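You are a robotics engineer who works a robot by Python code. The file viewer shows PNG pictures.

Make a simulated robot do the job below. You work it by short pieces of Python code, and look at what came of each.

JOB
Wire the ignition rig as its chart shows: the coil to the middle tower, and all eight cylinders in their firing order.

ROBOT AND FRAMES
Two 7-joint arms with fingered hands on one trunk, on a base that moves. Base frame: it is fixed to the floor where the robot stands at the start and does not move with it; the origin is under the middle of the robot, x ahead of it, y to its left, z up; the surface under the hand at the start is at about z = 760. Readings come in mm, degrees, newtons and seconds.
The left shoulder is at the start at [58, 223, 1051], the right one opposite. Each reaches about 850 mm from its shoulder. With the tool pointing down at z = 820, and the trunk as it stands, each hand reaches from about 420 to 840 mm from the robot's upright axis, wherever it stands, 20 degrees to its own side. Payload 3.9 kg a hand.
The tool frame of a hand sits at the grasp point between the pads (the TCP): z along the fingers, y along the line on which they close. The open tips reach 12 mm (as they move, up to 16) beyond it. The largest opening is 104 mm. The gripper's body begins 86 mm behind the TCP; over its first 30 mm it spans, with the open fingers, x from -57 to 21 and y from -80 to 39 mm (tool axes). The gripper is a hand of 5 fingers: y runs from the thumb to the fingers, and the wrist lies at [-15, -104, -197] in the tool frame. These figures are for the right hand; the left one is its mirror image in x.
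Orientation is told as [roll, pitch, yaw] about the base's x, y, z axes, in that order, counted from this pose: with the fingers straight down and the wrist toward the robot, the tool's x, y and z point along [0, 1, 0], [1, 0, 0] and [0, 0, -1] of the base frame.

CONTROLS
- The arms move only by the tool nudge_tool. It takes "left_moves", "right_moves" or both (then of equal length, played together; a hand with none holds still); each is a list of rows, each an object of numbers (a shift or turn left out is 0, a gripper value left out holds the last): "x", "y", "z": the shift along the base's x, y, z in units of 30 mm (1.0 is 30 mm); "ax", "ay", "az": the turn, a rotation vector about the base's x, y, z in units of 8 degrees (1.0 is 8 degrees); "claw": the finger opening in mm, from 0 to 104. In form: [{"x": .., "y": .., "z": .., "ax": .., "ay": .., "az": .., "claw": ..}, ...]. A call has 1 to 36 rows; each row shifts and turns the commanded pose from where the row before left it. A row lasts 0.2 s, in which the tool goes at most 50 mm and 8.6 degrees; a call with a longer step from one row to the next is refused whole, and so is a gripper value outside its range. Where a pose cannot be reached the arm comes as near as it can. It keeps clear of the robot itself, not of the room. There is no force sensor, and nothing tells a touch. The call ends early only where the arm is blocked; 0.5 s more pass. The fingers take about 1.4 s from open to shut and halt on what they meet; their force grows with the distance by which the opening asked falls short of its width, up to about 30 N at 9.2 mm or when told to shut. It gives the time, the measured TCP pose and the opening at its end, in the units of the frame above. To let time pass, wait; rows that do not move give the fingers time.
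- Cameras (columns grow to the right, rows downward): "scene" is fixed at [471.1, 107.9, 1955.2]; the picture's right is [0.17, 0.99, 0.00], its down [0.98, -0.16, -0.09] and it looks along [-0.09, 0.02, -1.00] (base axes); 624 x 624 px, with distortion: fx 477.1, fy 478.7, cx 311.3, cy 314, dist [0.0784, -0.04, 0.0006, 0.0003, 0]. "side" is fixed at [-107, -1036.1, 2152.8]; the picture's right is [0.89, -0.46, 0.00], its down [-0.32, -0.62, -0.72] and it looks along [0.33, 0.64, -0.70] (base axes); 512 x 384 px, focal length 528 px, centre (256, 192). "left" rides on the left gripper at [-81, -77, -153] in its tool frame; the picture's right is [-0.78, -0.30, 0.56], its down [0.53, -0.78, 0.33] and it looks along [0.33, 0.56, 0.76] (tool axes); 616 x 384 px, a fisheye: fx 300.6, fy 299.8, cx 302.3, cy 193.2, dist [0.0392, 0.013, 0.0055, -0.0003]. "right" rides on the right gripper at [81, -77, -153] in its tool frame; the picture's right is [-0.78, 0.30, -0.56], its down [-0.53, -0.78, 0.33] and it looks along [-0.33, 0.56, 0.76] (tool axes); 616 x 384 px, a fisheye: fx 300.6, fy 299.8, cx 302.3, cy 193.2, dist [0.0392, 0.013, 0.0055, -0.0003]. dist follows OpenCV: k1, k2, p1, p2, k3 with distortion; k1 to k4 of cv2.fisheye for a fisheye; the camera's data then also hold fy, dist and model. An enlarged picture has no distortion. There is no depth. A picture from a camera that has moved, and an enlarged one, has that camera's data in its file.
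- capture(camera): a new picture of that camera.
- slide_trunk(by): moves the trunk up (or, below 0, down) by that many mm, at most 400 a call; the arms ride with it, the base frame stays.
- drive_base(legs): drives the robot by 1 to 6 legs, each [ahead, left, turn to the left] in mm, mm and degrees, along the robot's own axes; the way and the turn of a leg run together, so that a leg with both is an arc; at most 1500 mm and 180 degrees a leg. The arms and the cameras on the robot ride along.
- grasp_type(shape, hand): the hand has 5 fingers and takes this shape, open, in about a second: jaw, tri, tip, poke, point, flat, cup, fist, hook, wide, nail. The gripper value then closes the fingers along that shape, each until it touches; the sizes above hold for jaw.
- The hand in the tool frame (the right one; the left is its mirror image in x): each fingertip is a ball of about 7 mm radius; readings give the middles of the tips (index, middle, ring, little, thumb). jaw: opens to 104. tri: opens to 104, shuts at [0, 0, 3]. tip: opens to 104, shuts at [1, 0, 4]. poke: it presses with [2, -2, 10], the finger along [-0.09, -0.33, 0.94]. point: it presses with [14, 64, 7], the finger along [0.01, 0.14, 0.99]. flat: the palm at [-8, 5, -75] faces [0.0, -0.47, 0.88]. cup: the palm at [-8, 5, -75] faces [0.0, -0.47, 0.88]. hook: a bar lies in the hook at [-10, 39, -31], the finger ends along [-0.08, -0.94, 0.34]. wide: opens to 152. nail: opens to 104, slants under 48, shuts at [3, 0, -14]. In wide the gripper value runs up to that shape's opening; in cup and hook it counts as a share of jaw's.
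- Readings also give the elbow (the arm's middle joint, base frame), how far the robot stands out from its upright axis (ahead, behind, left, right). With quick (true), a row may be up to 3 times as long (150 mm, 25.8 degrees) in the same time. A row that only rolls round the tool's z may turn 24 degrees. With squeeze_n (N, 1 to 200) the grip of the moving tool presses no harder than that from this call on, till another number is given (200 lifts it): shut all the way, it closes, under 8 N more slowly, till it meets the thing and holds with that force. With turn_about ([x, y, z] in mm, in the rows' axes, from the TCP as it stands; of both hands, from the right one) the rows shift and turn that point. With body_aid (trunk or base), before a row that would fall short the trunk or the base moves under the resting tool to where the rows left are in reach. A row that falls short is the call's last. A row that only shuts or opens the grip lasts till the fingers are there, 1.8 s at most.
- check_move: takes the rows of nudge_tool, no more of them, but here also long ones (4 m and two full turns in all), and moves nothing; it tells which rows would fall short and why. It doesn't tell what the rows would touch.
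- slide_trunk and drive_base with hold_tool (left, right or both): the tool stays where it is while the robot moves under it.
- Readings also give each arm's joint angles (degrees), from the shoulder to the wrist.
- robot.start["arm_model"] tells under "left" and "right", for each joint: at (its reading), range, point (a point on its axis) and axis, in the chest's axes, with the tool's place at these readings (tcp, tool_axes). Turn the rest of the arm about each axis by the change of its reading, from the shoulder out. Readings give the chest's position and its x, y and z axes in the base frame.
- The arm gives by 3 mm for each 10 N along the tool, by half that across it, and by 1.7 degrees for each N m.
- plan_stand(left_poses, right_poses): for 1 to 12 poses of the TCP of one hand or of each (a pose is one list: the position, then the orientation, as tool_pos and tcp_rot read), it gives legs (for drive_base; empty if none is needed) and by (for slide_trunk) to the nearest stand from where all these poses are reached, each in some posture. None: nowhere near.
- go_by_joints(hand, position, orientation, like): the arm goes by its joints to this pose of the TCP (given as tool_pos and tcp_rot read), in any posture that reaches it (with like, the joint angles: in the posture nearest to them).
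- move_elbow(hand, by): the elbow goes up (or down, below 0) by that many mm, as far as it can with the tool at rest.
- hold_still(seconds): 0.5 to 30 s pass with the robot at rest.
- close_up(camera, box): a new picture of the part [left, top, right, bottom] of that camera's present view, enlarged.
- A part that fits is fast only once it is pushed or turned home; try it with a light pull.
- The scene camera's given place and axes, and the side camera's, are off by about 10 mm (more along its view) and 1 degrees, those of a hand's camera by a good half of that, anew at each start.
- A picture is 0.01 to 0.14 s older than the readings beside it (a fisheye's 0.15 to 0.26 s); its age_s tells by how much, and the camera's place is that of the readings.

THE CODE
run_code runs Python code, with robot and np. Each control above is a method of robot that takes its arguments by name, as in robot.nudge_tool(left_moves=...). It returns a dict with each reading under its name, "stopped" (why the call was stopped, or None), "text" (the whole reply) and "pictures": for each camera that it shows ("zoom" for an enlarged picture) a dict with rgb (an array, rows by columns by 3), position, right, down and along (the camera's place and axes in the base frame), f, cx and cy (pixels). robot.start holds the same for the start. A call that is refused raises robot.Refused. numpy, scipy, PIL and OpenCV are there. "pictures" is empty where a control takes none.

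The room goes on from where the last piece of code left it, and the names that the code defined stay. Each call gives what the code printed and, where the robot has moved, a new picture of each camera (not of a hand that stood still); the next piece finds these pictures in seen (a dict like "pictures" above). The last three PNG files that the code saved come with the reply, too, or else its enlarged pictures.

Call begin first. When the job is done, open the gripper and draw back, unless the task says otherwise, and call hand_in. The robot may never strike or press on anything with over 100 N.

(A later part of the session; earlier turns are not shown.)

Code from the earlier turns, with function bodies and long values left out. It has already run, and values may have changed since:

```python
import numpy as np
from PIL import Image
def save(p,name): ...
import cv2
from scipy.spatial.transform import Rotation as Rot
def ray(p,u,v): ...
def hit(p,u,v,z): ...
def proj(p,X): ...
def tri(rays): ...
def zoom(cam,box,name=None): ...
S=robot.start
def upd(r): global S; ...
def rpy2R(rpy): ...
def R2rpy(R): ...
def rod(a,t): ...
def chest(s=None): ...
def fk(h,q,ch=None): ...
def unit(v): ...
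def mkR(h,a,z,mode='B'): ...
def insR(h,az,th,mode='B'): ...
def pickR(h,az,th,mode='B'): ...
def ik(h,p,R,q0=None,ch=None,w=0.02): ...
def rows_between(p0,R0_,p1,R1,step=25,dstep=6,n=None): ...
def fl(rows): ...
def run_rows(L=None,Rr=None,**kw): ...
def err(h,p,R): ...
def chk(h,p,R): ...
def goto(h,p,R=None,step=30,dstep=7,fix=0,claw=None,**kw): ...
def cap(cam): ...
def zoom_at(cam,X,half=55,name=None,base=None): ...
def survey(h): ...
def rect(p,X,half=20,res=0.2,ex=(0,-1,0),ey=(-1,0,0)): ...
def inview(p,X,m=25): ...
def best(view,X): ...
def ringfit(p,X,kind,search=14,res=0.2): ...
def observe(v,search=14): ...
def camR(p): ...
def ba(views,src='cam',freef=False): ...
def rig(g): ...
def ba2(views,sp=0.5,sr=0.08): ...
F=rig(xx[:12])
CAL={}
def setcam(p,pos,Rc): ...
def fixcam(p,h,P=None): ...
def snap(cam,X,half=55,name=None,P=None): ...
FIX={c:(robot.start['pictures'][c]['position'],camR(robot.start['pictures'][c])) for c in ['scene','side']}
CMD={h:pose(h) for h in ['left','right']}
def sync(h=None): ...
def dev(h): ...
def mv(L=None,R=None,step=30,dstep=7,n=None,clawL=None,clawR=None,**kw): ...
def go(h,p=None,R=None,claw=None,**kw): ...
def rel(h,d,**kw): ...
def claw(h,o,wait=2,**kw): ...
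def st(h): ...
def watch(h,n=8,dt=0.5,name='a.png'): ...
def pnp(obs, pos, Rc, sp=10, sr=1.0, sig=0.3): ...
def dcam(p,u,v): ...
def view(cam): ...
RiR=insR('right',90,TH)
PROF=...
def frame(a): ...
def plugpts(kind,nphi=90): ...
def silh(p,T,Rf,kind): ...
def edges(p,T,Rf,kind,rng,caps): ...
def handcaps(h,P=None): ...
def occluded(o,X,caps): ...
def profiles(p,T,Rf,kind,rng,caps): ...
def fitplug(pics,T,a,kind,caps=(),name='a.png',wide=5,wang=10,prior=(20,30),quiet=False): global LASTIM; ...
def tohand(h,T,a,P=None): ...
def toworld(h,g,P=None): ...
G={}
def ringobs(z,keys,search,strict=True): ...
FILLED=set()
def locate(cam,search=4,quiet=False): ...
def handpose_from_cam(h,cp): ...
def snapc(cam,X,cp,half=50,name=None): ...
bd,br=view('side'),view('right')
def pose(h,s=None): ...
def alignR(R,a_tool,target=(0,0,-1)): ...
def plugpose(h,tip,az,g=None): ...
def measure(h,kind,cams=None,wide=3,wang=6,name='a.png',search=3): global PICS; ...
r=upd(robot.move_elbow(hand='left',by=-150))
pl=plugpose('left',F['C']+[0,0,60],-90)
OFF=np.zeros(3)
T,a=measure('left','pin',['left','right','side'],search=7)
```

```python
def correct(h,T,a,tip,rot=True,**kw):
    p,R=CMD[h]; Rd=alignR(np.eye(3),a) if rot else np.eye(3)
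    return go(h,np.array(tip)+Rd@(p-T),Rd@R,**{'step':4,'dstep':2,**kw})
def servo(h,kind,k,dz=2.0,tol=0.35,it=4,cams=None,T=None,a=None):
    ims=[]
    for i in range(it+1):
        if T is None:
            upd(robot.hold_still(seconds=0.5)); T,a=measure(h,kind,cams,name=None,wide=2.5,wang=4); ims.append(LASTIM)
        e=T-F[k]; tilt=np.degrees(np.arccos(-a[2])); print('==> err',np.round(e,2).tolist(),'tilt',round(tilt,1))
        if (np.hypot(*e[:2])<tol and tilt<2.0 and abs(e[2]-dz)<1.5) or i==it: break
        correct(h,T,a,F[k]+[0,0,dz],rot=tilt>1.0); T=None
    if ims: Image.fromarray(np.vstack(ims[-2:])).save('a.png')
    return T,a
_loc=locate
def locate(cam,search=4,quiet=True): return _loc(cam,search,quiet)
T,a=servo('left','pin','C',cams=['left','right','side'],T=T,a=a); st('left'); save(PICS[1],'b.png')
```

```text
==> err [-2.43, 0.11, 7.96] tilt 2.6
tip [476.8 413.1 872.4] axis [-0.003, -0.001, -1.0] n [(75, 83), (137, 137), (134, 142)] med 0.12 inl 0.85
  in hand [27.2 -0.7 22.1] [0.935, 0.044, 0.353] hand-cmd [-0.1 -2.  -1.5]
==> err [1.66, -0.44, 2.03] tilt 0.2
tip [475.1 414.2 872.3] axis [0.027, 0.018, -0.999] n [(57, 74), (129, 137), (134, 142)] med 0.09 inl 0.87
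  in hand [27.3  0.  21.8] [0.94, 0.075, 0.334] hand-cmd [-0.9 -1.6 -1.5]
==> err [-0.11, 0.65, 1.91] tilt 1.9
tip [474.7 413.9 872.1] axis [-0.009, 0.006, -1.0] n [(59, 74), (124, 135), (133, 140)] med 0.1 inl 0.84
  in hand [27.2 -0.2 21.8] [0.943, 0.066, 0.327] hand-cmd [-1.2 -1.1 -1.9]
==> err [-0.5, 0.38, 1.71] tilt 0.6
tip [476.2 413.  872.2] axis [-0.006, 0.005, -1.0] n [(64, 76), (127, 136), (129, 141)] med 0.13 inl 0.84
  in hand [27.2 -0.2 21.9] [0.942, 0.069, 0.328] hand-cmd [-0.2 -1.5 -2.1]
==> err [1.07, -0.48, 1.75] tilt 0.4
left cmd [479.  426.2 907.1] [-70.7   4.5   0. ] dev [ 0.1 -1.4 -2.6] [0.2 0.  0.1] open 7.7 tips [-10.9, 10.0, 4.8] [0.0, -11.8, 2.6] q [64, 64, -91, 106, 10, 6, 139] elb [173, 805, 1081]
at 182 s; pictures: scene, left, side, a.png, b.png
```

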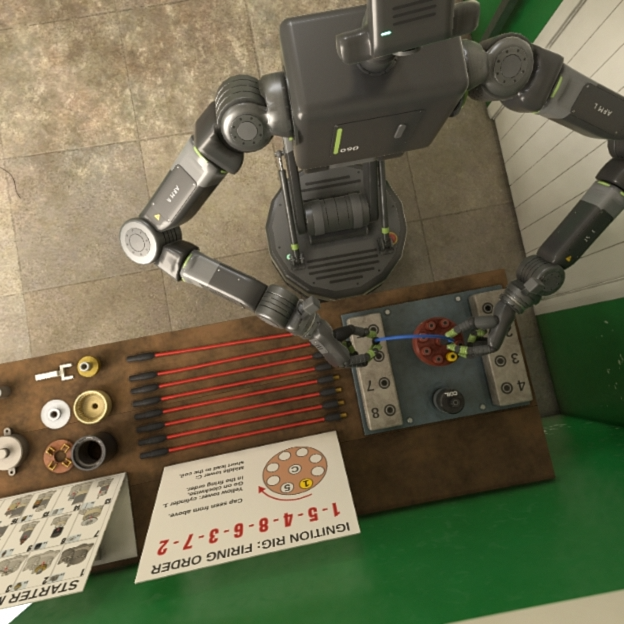

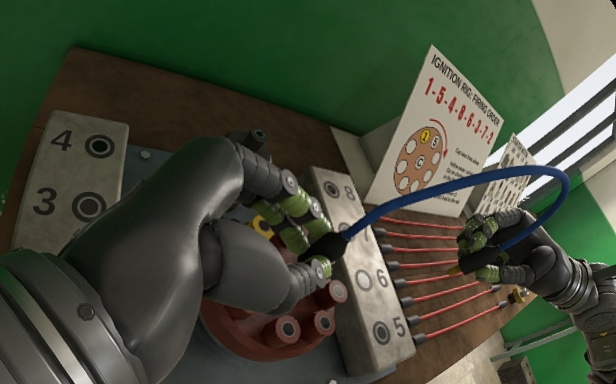

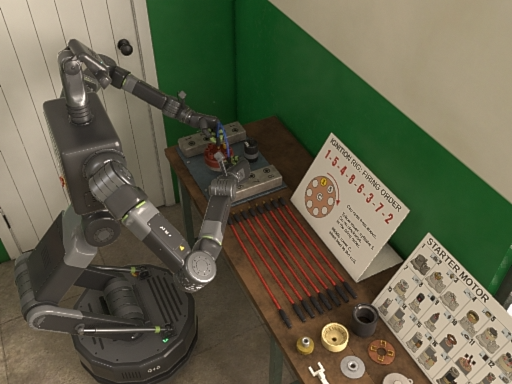

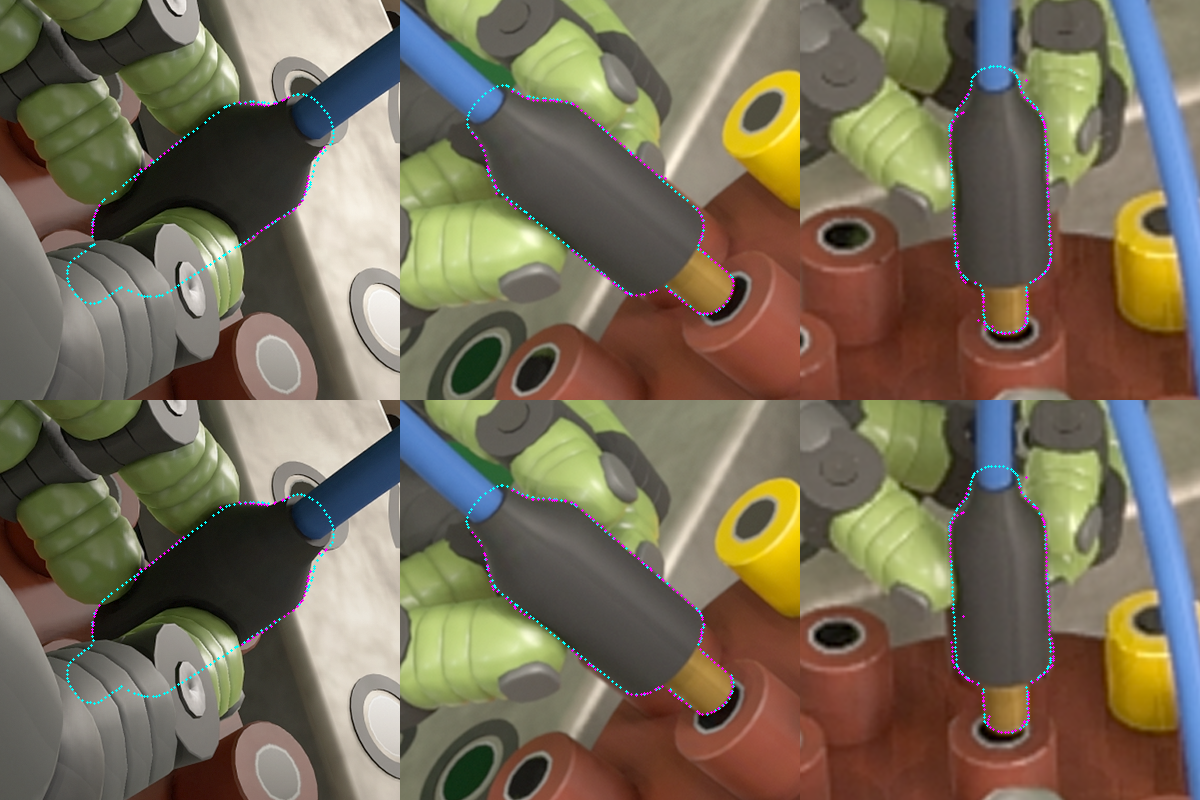

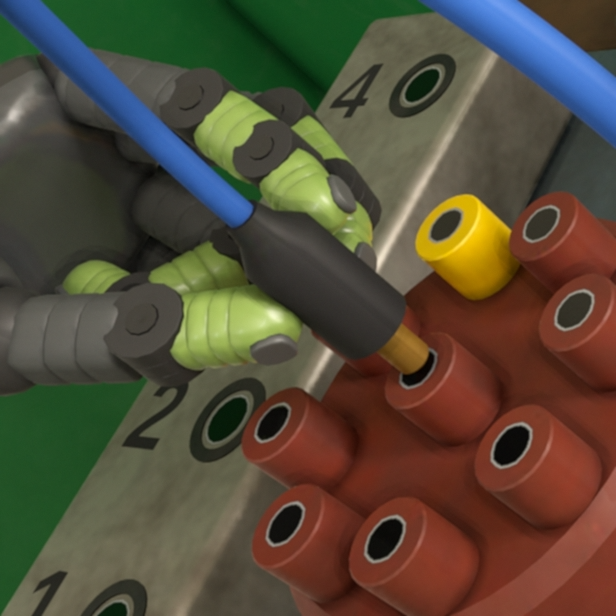

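```python
rel('left',[-0.7,0.3,0],n=1)
rel('left',[0,0,-7],n=5); st('left')
T,a=measure('left','pin',['left','right','side'],wide=3,wang=6); print('err',T-F['C']); save(PICS[1],'b.png')
```

```text
left cmd [478.3 426.5 900.1] [-70.7   4.5   0. ] dev [-0.5 -0.6  1.3] [ 0.2 -0.2 -0. ] open 7.4 tips [-9.0, 10.7, 4.8] [-0.8, -12.4, 2.8] q [63, 64, -90, 106, 11, 6, 138] elb [171, 805, 1077]
tip [475.  413.  868.6] axis [-0.016, -0.019, -1.0] n [(66, 76), (121, 135), (139, 144)] med 0.22 inl 0.58
  in hand [26.2 -0.9 22.6] [0.935, 0.057, 0.35] hand-cmd [-0.2 -1.   0.5]
err [-0.2 -0.6 -1.8]
at 184 s; pictures: scene, left, side, a.png, b.png
```

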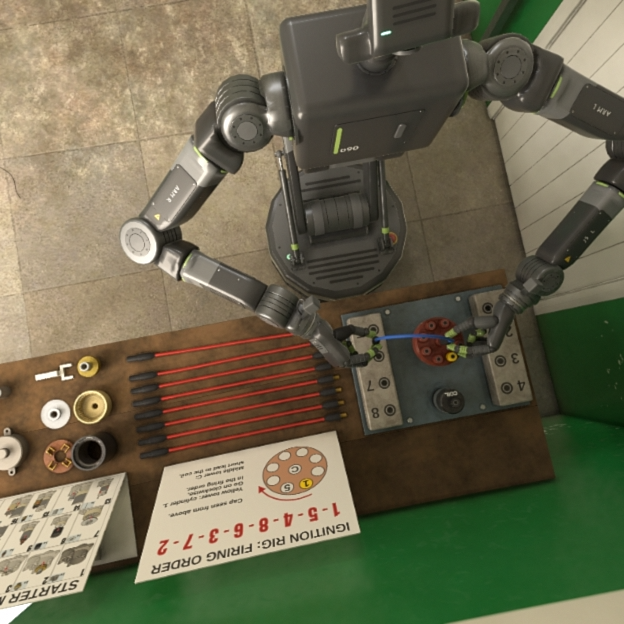

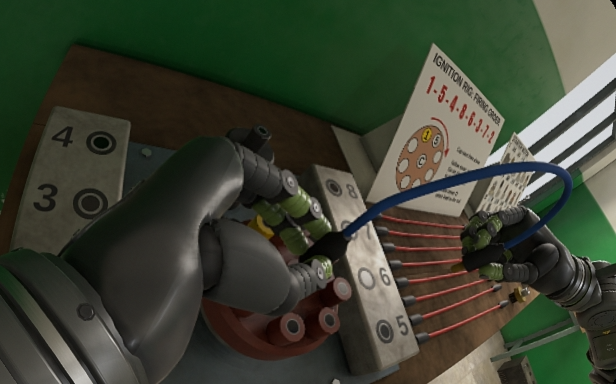

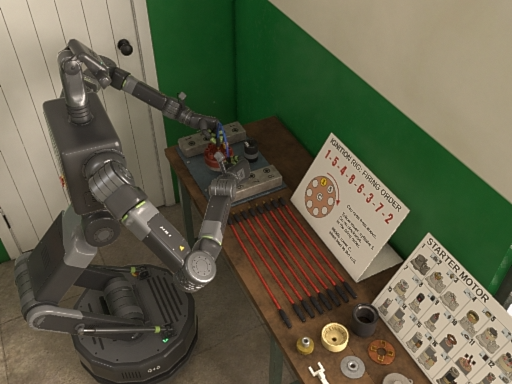

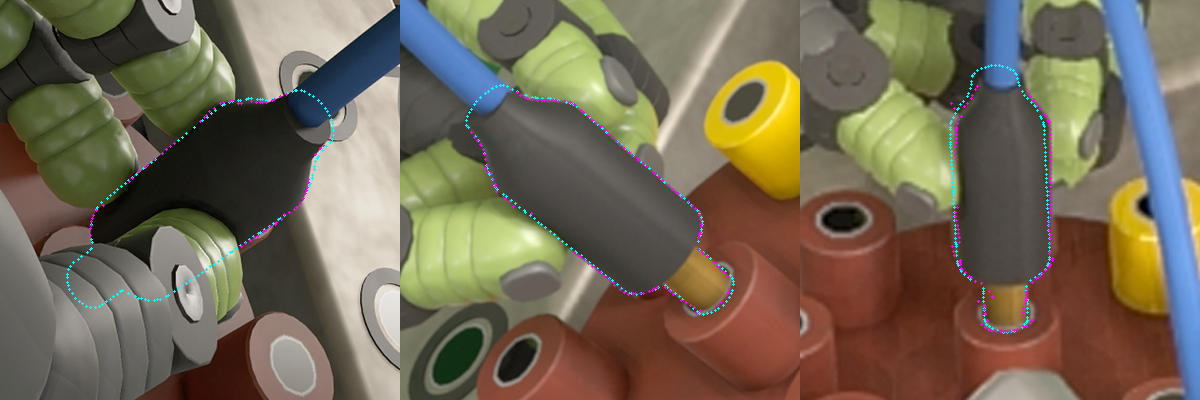

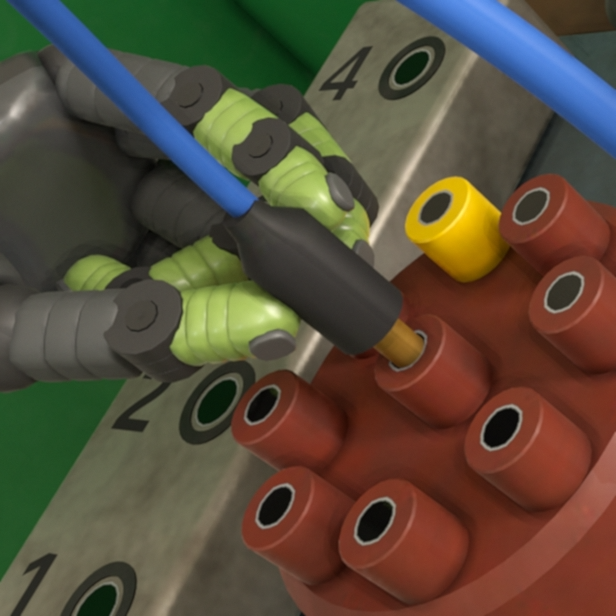

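```python
ims=[]
for d in (6,6):
    rel('left',[0,0,-d],n=4); upd(robot.hold_still(seconds=0.5)); st('left')
    T,a=measure('left','pin',['left','right','side'],wide=4,wang=6,name=None); print('err',T-F['C']); ims.append(LASTIM)
Image.fromarray(np.vstack(ims)).save('a.png'); save(PICS[1],'b.png')
```

```text
left cmd [478.3 426.5 894.1] [-70.7   4.5   0. ] dev [0.6 0.8 2.2] [-0.  -0.2  0.2] open 7.8 tips [-8.8, 11.5, 3.6] [-0.5, -12.4, 1.7] q [62, 63, -89, 105, 11, 7, 137] elb [171, 805, 1076]
tip [475.3 413.4 864.5] axis [-0.052, -0.03, -0.998] n [(72, 84), (127, 154), (119, 148)] med 0.14 inl 0.85
  in hand [25.4 -1.9 22.8] [0.933, 0.02, 0.359] hand-cmd [ 1.1 -0.   1.7]
err [ 0.1 -0.1 -6. ]
left cmd [478.3 426.5 888.1] [-70.7   4.5   0. ] dev [-1.2  0.5  3.6] [-0.  -0.4  0.1] open 7.5 tips [-8.8, 11.5, 3.6] [-0.5, -12.4, 1.7] q [60, 63, -88, 104, 11, 7, 136] elb [170, 803, 1068]
tip [475.3 413.5 860.8] axis [-0.026, -0.032, -0.999] n [(75, 87), (122, 154), (110, 149)] med 0.12 inl 0.85
  in hand [25.2 -1.3 22.7] [0.932, 0.042, 0.36] hand-cmd [0.4 0.1 3.8]
err [ 0.2 -0.1 -9.6]
at 188 s; pictures: scene, left, side, a.png, b.png
```

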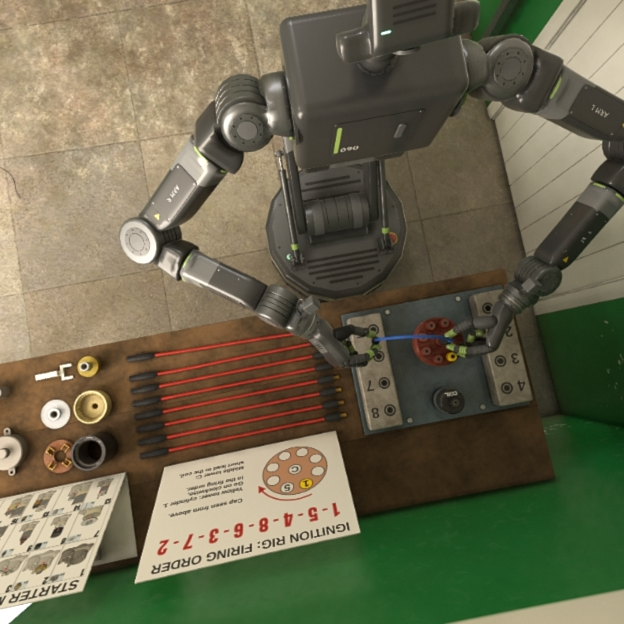

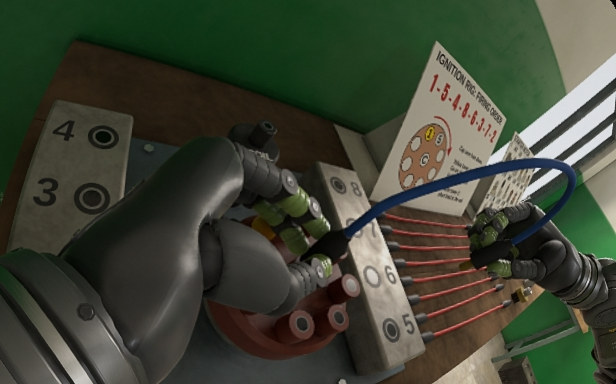

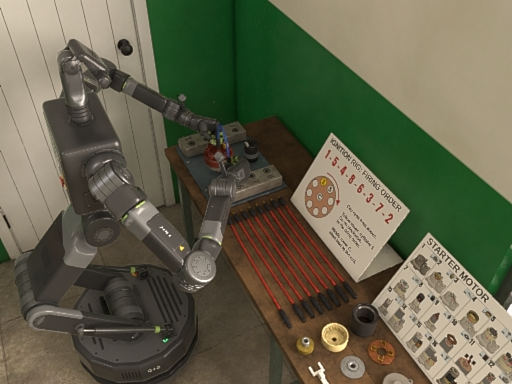

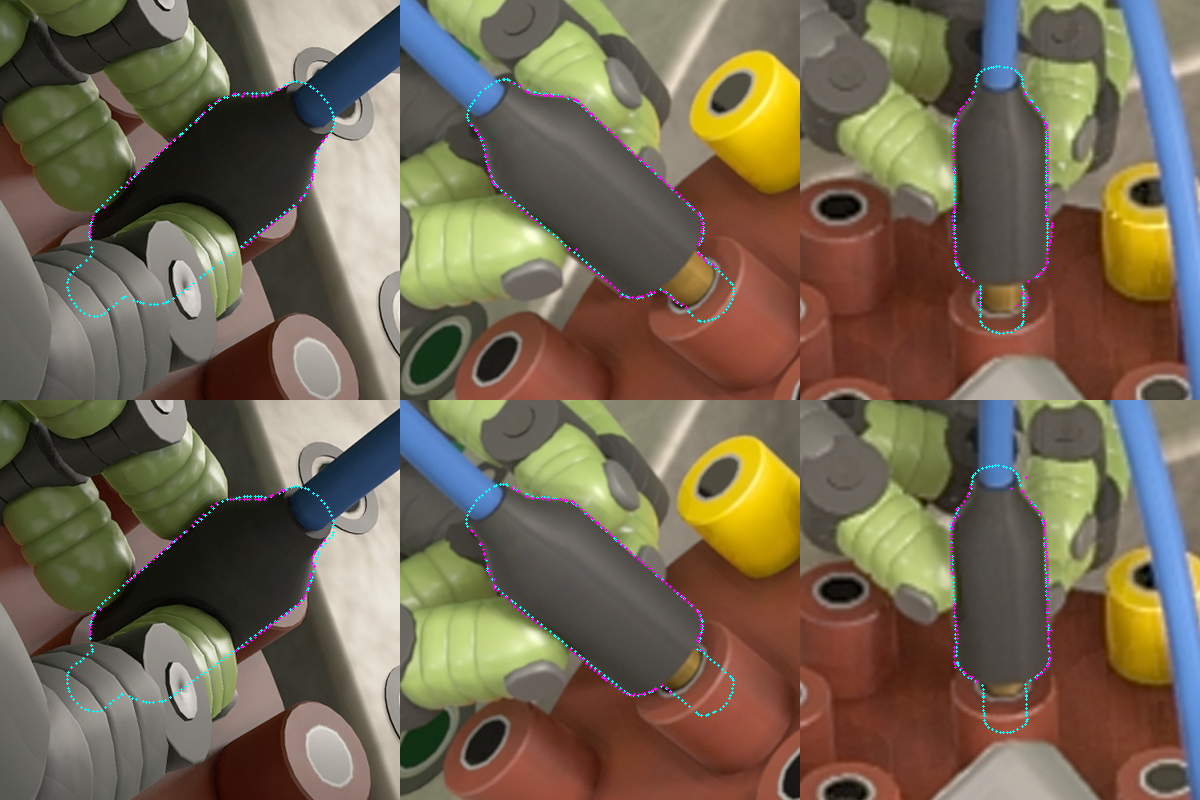

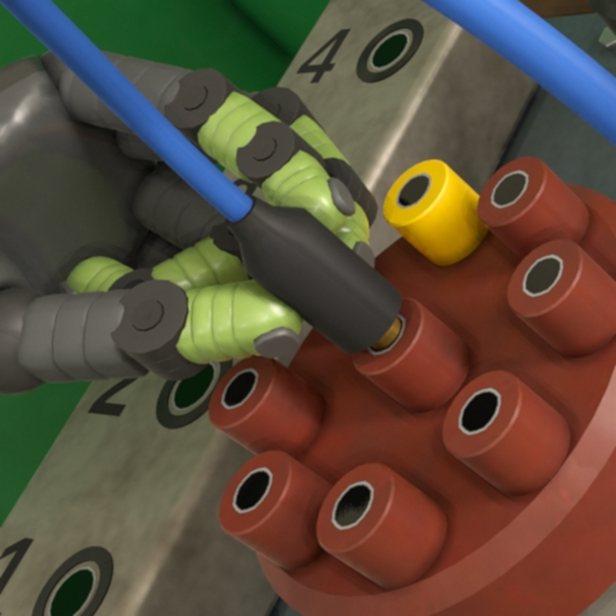

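```python
print(S['left_fingertips']); p,R=pose('left'); print(p+np.array(S['left_fingertips'])@R.T, F['t2'],F['t7'])
za=snap('scene',F['t2'],52); zb=snap('side',F['t2'],43)
Image.fromarray(np.hstack([za['rgb'],cv2.resize(zb['rgb'],(832,624))])).save('a.png')
```

```text
[[-8.8, 11.5, 3.6], [9.5, 8.8, 3.0], [25.1, -3.8, -66.3], [36.7, -4.6, -70.1], [-0.5, -12.4, 1.7]]
[[489.1 420.7 898. ]
 [485.2 427.3 881.1]
 [473.1 497.9 890.2]
 [471.6 505.3 880.6]
 [464.7 425.2 892.5]] [491.1 452.4 870.4] [459.  452.3 870.4]
at 188 s; pictures: a.png
```

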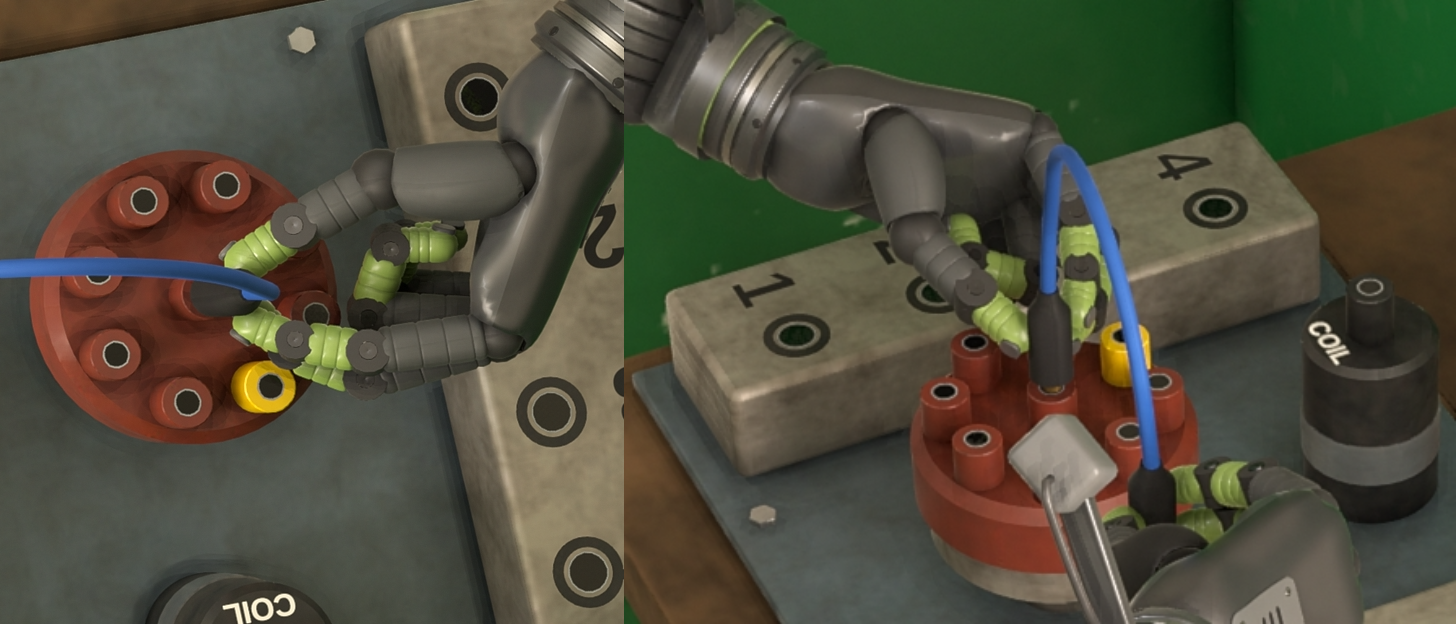

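```python
ims=[]
for d in (4,4):
    rel('left',[0,0,-d],n=3); upd(robot.hold_still(seconds=0.5)); st('left')
    T,a=measure('left','pin',['left','right','side'],wide=4,wang=6,name=None); print('err',T-F['C']); ims.append(LASTIM)
    if (T-F['C'])[2]<-14.5: break
Image.fromarray(np.vstack(ims)).save('a.png'); save(PICS[1],'b.png')
```

```text
!! left dev [ 0.9 -0.1  6.9] [-0.3 -0.5  0.1] time: 188.9
left_tool_pos: [479.2, 426.4, 891.0]
left_tcp_rot: [-71.0, 4.0, 0.1]
left_opening: 7.5
left_shape: tri
left_fingertips: [[-9.8, 11.2, 4.2], [8.5, 8.8, 3.1], [25.1, -3.8, -66.3], [36.7, -4.6, -70.1], [-0.5, -12.4, 1.7]]
left_joint angles: [59.4, 62.6, -87.0, 104.1, 10.8, 7.2, 136.2]
left_
left cmd [478.3 426.5 884.1] [-70.7   4.5   0. ] dev [ 0.9 -0.2  6.9] [-0.3 -0.5  0.1] open 7.5 tips [-9.8, 11.2, 4.2] [-0.5, -12.4, 1.7] q [59, 63, -87, 104, 11, 7, 136] elb [170, 803, 1067]
tip [475.5 413.7 859.7] axis [-0.024, 0.001, -1.0] n [(69, 81), (116, 150), (110, 145)] med 0.11 inl 0.85
  in hand [25.3 -1.3 21.6] [0.944, 0.044, 0.326] hand-cmd [ 0.5 -0.7  6.4]
err [  0.3   0.2 -10.7]
!! left dev [-0.4 -1.5  8.9] [-0.4 -0.6  0. ] time: 190.3
left_tool_pos: [477.9, 425.0, 889.0]
left_tcp_rot: [-71.1, 3.9, 0.0]
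left_opening: 7.6
left_shape: tri
left_fingertips: [[-9.8, 11.2, 4.2], [8.5, 8.8, 3.1], [25.1, -3.8, -66.3], [36.7, -4.6, -70.1], [-2.0, -11.9, 2.2]]
left_joint angles: [58.5, 62.4, -86.3, 103.6, 10.8, 7.7, 135.7]
left_
left cmd [478.3 426.5 880.1] [-70.7   4.5   0. ] dev [-0.4 -0.1  8.8] [-0.4 -0.6  0. ] open 7.4 tips [-9.0, 10.7, 5.1] [-2.7, -12.3, 1.4] q [58, 62, -86, 104, 11, 8, 136] elb [172, 804, 1067]
tip [475.3 413.6 859. ] axis [-0.032, 0.011, -0.999] n [(70, 77), (112, 148), (107, 145)] med 0.09 inl 0.9
  in hand [23.6 -1.5 20.9] [0.949, 0.033, 0.313] hand-cmd [ 0.4 -0.7  7.8]
err [  0.1   0.1 -11.4]
at 191 s; pictures: scene, left, side, a.png, b.png
```

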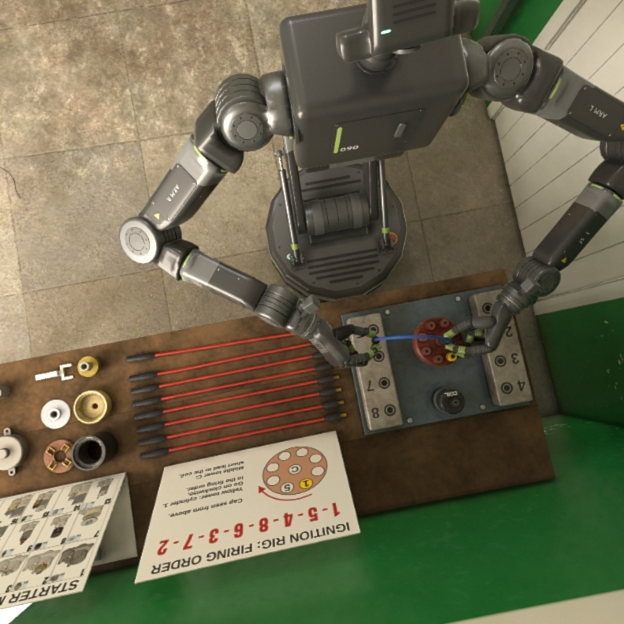

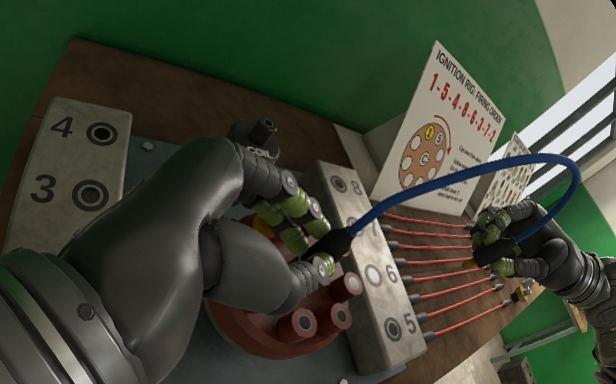

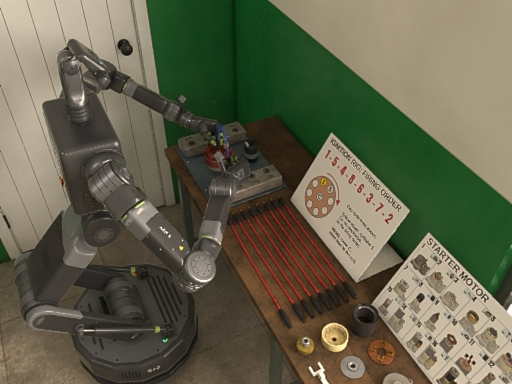

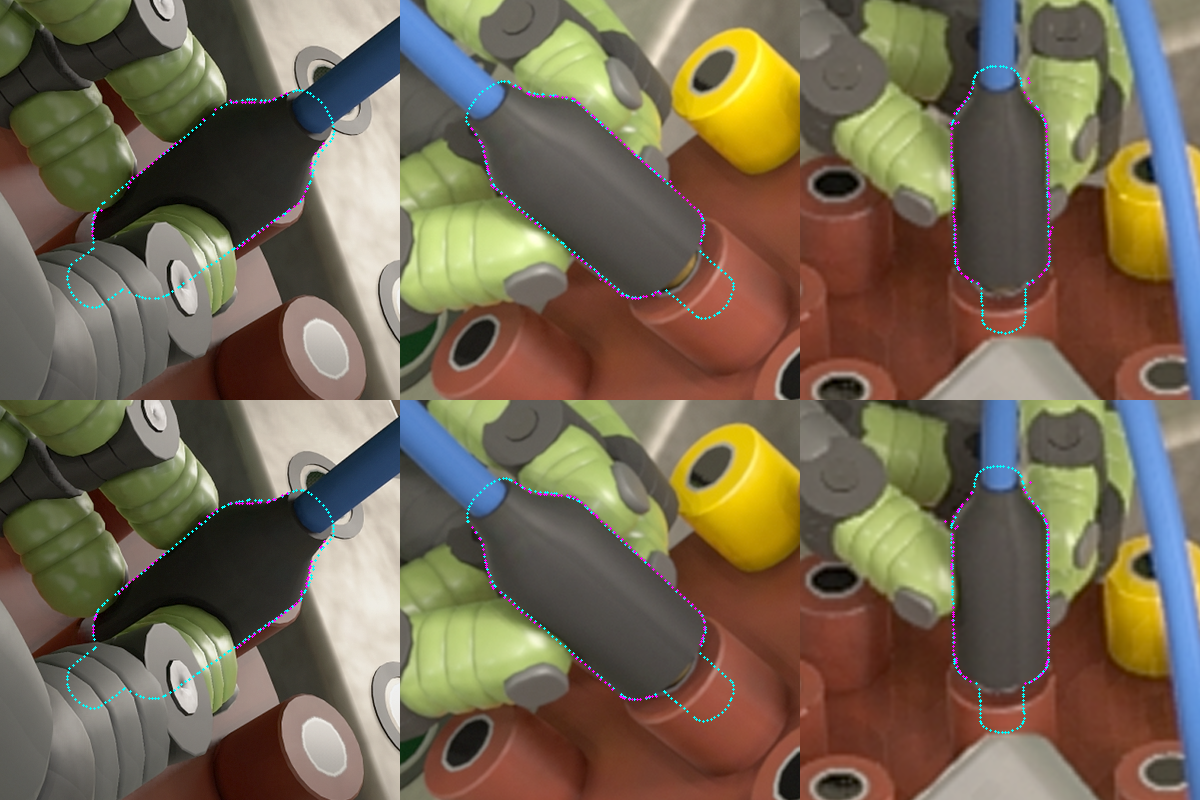

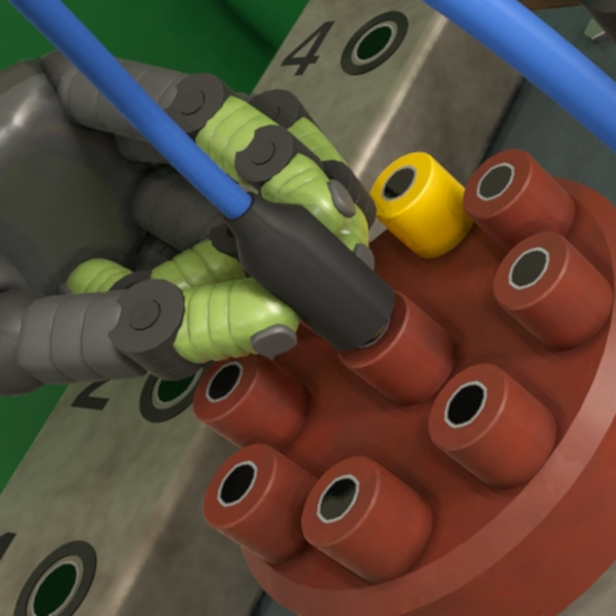

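```python
def push(h,d,n=3,**kw):
    p,R=CMD[h]; r=run_rows(**{'L' if h=='left' else 'Rr':rows_between(p,R,p+np.array(d,float),R,n=n)},**kw); CMD[h]=(p+np.array(d,float),R)
    if r.get('stopped'): print(r['text'][:400]); sync(h)
    return r
claw('left',0,squeeze_n=25)
T,a=measure('left','pin',['left','right','side'],wide=4,wang=6,name=None); print('err',T-F['C']); ims=[LASTIM]
push('left',[0,0,-3]); upd(robot.hold_still(seconds=0.5)); st('left'); print(S['left_fingertips'],S['chest position'],S['chest axes'])
T,a=measure('left','pin',['left','right','side'],wide=4,wang=6,name=None); print('err',T-F['C']); ims.append(LASTIM)
Image.fromarray(np.vstack(ims)).save('a.png'); save(PICS[1],'b.png')
```

```text
left opening 4.1 [-8.4, 7.9, 3.6] [-1.5, -4.8, 1.2]
tip [475.1 413.5 858.5] axis [-0.038, 0.029, -0.999] n [(64, 78), (118, 153), (112, 152)] med 0.17 inl 0.76
  in hand [20.3 -2.  22.4] [0.953, 0.03, 0.301] hand-cmd [0.5 1.5 4.7]
err [ -0.1  -0.1 -12. ]
left cmd [478.3 426.5 877.1] [-70.7   4.5   0. ] dev [0.1 2.7 3. ] [-0.1 -0.3  0. ] open 7.8 tips [-8.2, 6.3, 3.1] [-3.8, -7.3, 1.0] q [58, 62, -86, 103, 11, 8, 135] elb [171, 802, 1062]
[[-8.2, 6.3, 3.1], [9.5, 7.3, 2.7], [25.1, -5.4, -59.7], [36.6, -7.3, -65.0], [-3.8, -7.3, 1.0]] [-15.4, 302.1, 1160.7] [[0.9988, -0.0087, -0.049], [0.0086, 1.0, -0.0015], [0.049, 0.001, 0.9988]]
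tip [475.1 413.6 858.5] axis [-0.019, 0.042, -0.999] n [(85, 88), (117, 153), (114, 150)] med 0.18 inl 0.83
  in hand [15.4 -1.9 22. ] [0.956, 0.053, 0.288] hand-cmd [0.2 2.8 3. ]
err [ -0.1   0.1 -11.9]
at 193 s; pictures: scene, left, side, a.png, b.png
```

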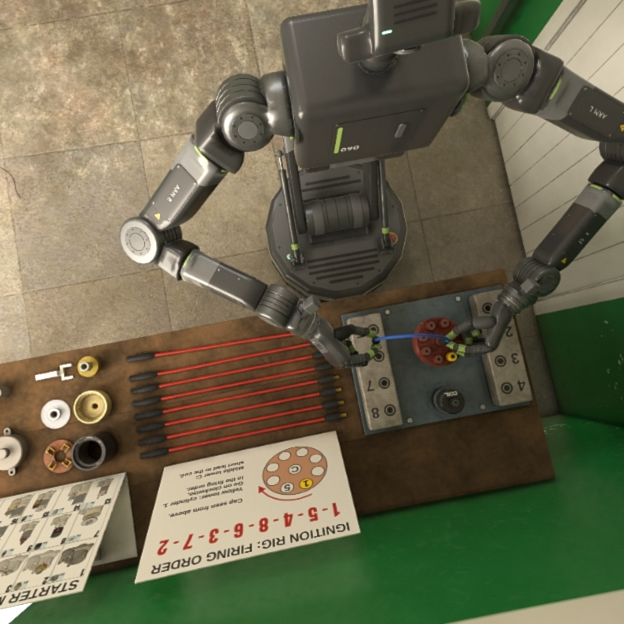

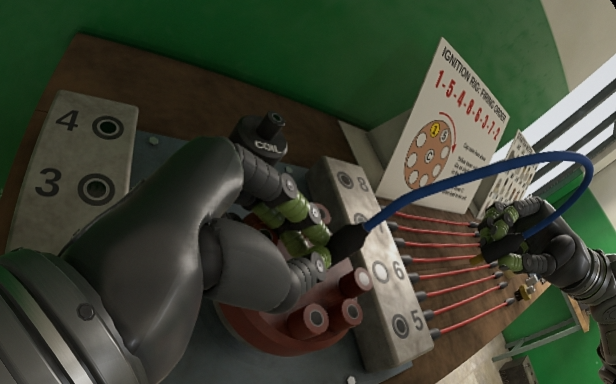

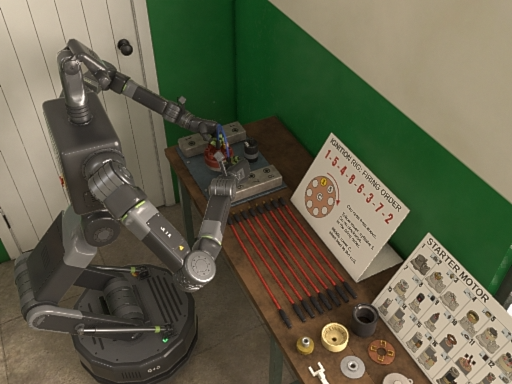

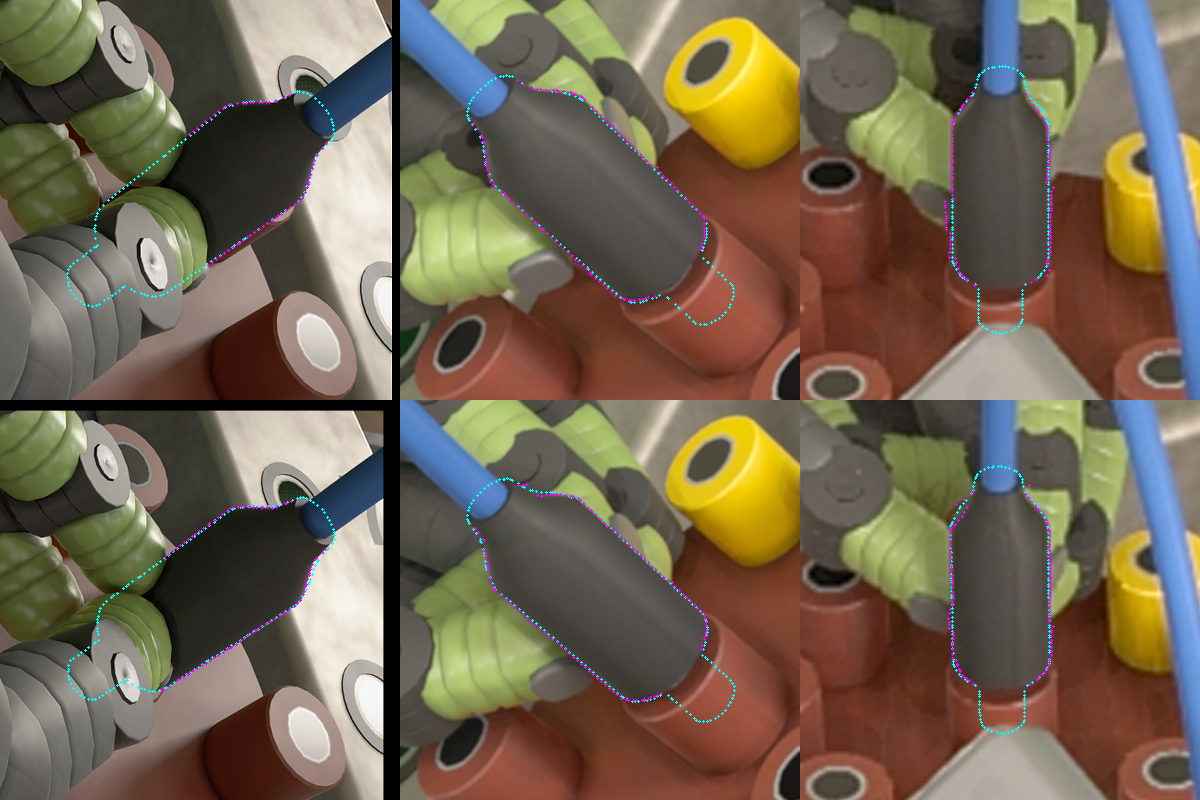

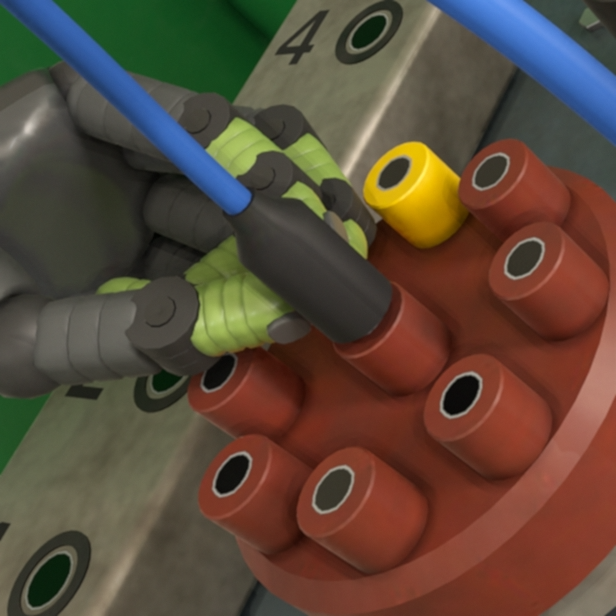

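```python
claw('left',28)
rel('left',[0,3,14],step=5)
Rg=insR('left',-90,72)
gp=T-a*34; p=gp-Rg@np.array([0,-1,2.0])
go('left',p,Rg,step=4,dstep=2); upd(robot.hold_still(seconds=0.5)); st('left')
G['left']=tohand('left',T,a)
T,a=measure('left','pin',['left','right','side'],wide=4,wang=6,name=None); print('err',T-F['C']); ims=[LASTIM]
claw('left',0,squeeze_n=25)
T,a=measure('left','pin',['left','right','side'],wide=4,wang=6,name=None); print('err',T-F['C']); ims.append(LASTIM)
Image.fromarray(np.vstack(ims)).save('a.png'); st('left')
```

```text
left opening 27.1 [-8.8, 21.5, 4.1] [0.3, -22.2, 3.2]
left cmd [476.7 414.1 893.1] [-72.   0.   0.] dev [-0.7 -1.4  1.9] [ 0.4 -0.4  0. ] open 27.9 tips [-9.0, 20.9, 3.9] [0.3, -22.2, 3.2] q [50, 61, -77, 105, 11, 6, 130] elb [163, 797, 1044]
tip [475.3 413.7 858.5] axis [-0.01, 0.034, -0.999] n [(92, 108), (121, 155), (112, 151)] med 0.17 inl 0.86
  in hand [33.7 -1.8 10.7] [0.959, -0.019, 0.284] hand-cmd [ 0.  -0.9  0.7]
err [  0.1   0.2 -12. ]
left opening 8.7 [-8.8, 9.4, 4.0] [0.1, -13.5, 2.9]
tip [475.7 414.2 858.3] axis [0.02, 0.016, -1.0] n [(58, 82), (71, 110), (58, 95)] med 0.12 inl 0.82
  in hand [33.5 -1.4  9.9] [0.954, 0.013, 0.301] hand-cmd [ 0.1 -1.   0.1]
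err [  0.5   0.7 -12.1]
left cmd [476.7 414.1 893.1] [-72.   0.   0.] dev [-0.4 -1.3  1.6] [ 0.4 -0.4  0. ] open 8.7 tips [-8.8, 9.4, 4.0] [0.1, -13.5, 2.9] q [50, 61, -77, 105, 11, 6, 130] elb [163, 797, 1044]
at 200 s; pictures: scene, left, side, a.png
```

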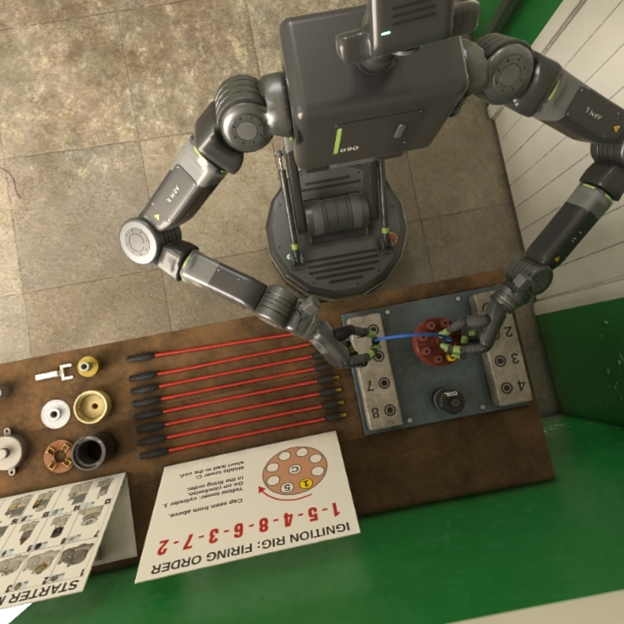

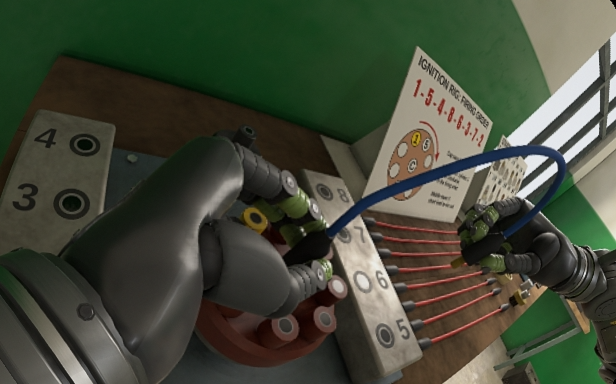

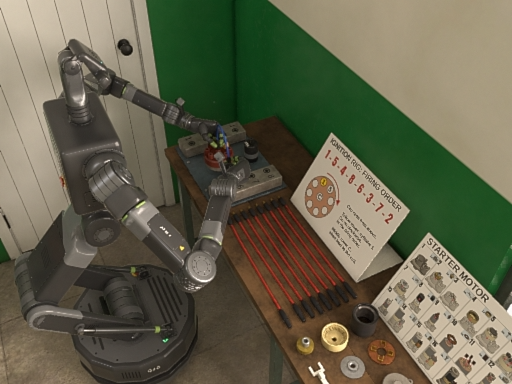

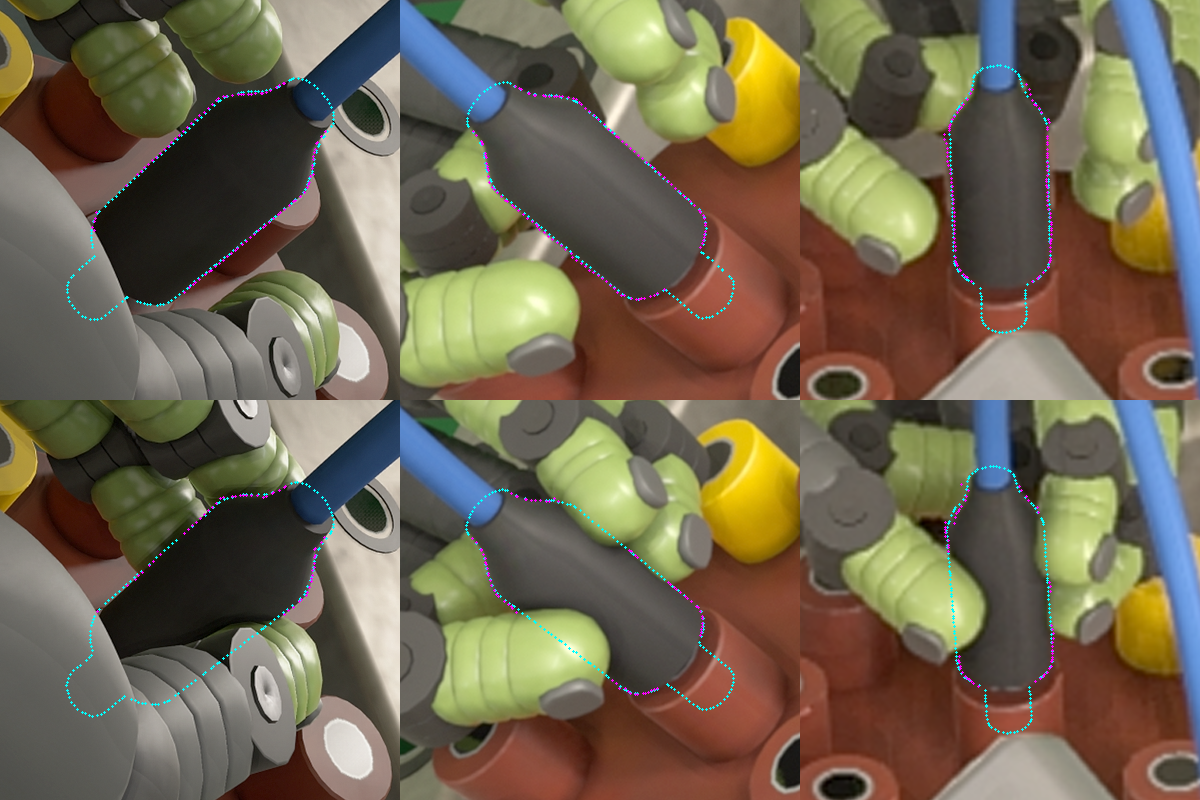

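```python
ims=[]
for i in range(4):
    push('left',[0,0,-3]); upd(robot.hold_still(seconds=0.5)); st('left')
    T,a=measure('left','pin',['left','right','side'],wide=3,wang=4,name=None); print('err',T-F['C']); ims.append(LASTIM)
    if (T-F['C'])[2]<-14.5: break
Image.fromarray(np.vstack(ims[-2:])).save('a.png'); save(PICS[1],'b.png')
```

```text
left cmd [476.7 414.1 890.1] [-72.   0.   0.] dev [ 0.2 -0.1  2.3] [ 0.3 -0.5  0. ] open 9.2 tips [-8.8, 9.4, 4.0] [-1.1, -13.8, 3.0] q [50, 61, -76, 105, 11, 6, 130] elb [162, 801, 1042]
tip [475.6 414.3 858.3] axis [0.006, 0.009, -1.0] n [(59, 81), (73, 109), (57, 95)] med 0.12 inl 0.82
  in hand [33.1 -1.6  9.6] [0.952, -0.005, 0.306] hand-cmd [ 0.1 -1.   2.6]
err [  0.5   0.8 -12.1]
left cmd [476.7 414.1 887.1] [-72.   0.   0.] dev [-1.2 -1.4  5.3] [ 0.3 -0.8  0. ] open 9.3 tips [-8.8, 9.4, 4.0] [-1.3, -13.0, 2.1] q [49, 61, -76, 105, 11, 6, 129] elb [160, 796, 1040]
tip [475.6 414.2 858.2] axis [0.004, 0.011, -1.0] n [(61, 82), (72, 108), (54, 96)] med 0.12 inl 0.86
  in hand [32.8 -1.9  9.4] [0.953, -0.012, 0.303] hand-cmd [ 0.2 -1.2  5.1]
err [  0.4   0.7 -12.3]
left cmd [476.7 414.1 884.1] [-72.   0.   0.] dev [-1.4 -1.6  7.9] [ 0.3 -1.  -0.1] open 9.2 tips [-8.8, 9.4, 4.0] [-1.3, -13.0, 2.1] q [49, 61, -76, 105, 11, 6, 129] elb [160, 797, 1040]
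tip [475.5 413.9 858.2] axis [-0.0, 0.011, -1.0] n [(65, 83), (72, 107), (53, 93)] med 0.13 inl 0.87
  in hand [32.3 -1.9  9.4] [0.952, -0.02, 0.304] hand-cmd [-0.  -1.4  7.7]
err [  0.3   0.4 -12.2]
left cmd [476.7 414.1 881.1] [-72.   0.   0.] dev [ 0.5 -0.4 11. ] [ 0.3 -1.3 -0.1] open 10.9 tips [-6.7, 10.5, 4.7] [-2.5, -13.6, 2.1] q [48, 60, -75, 104, 11, 7, 128] elb [162, 794, 1037]
tip [475.4 413.8 857.5] axis [-0.037, -0.005, -0.999] n [(61, 81), (77, 117), (60, 103)] med 0.12 inl 0.81
  in hand [32.9 -2.9  9.2] [0.947, -0.061, 0.317] hand-cmd [ 0.7 -1.8 10.6]
err [  0.2   0.2 -12.9]
at 206 s; pictures: scene, side, a.png, b.png
```

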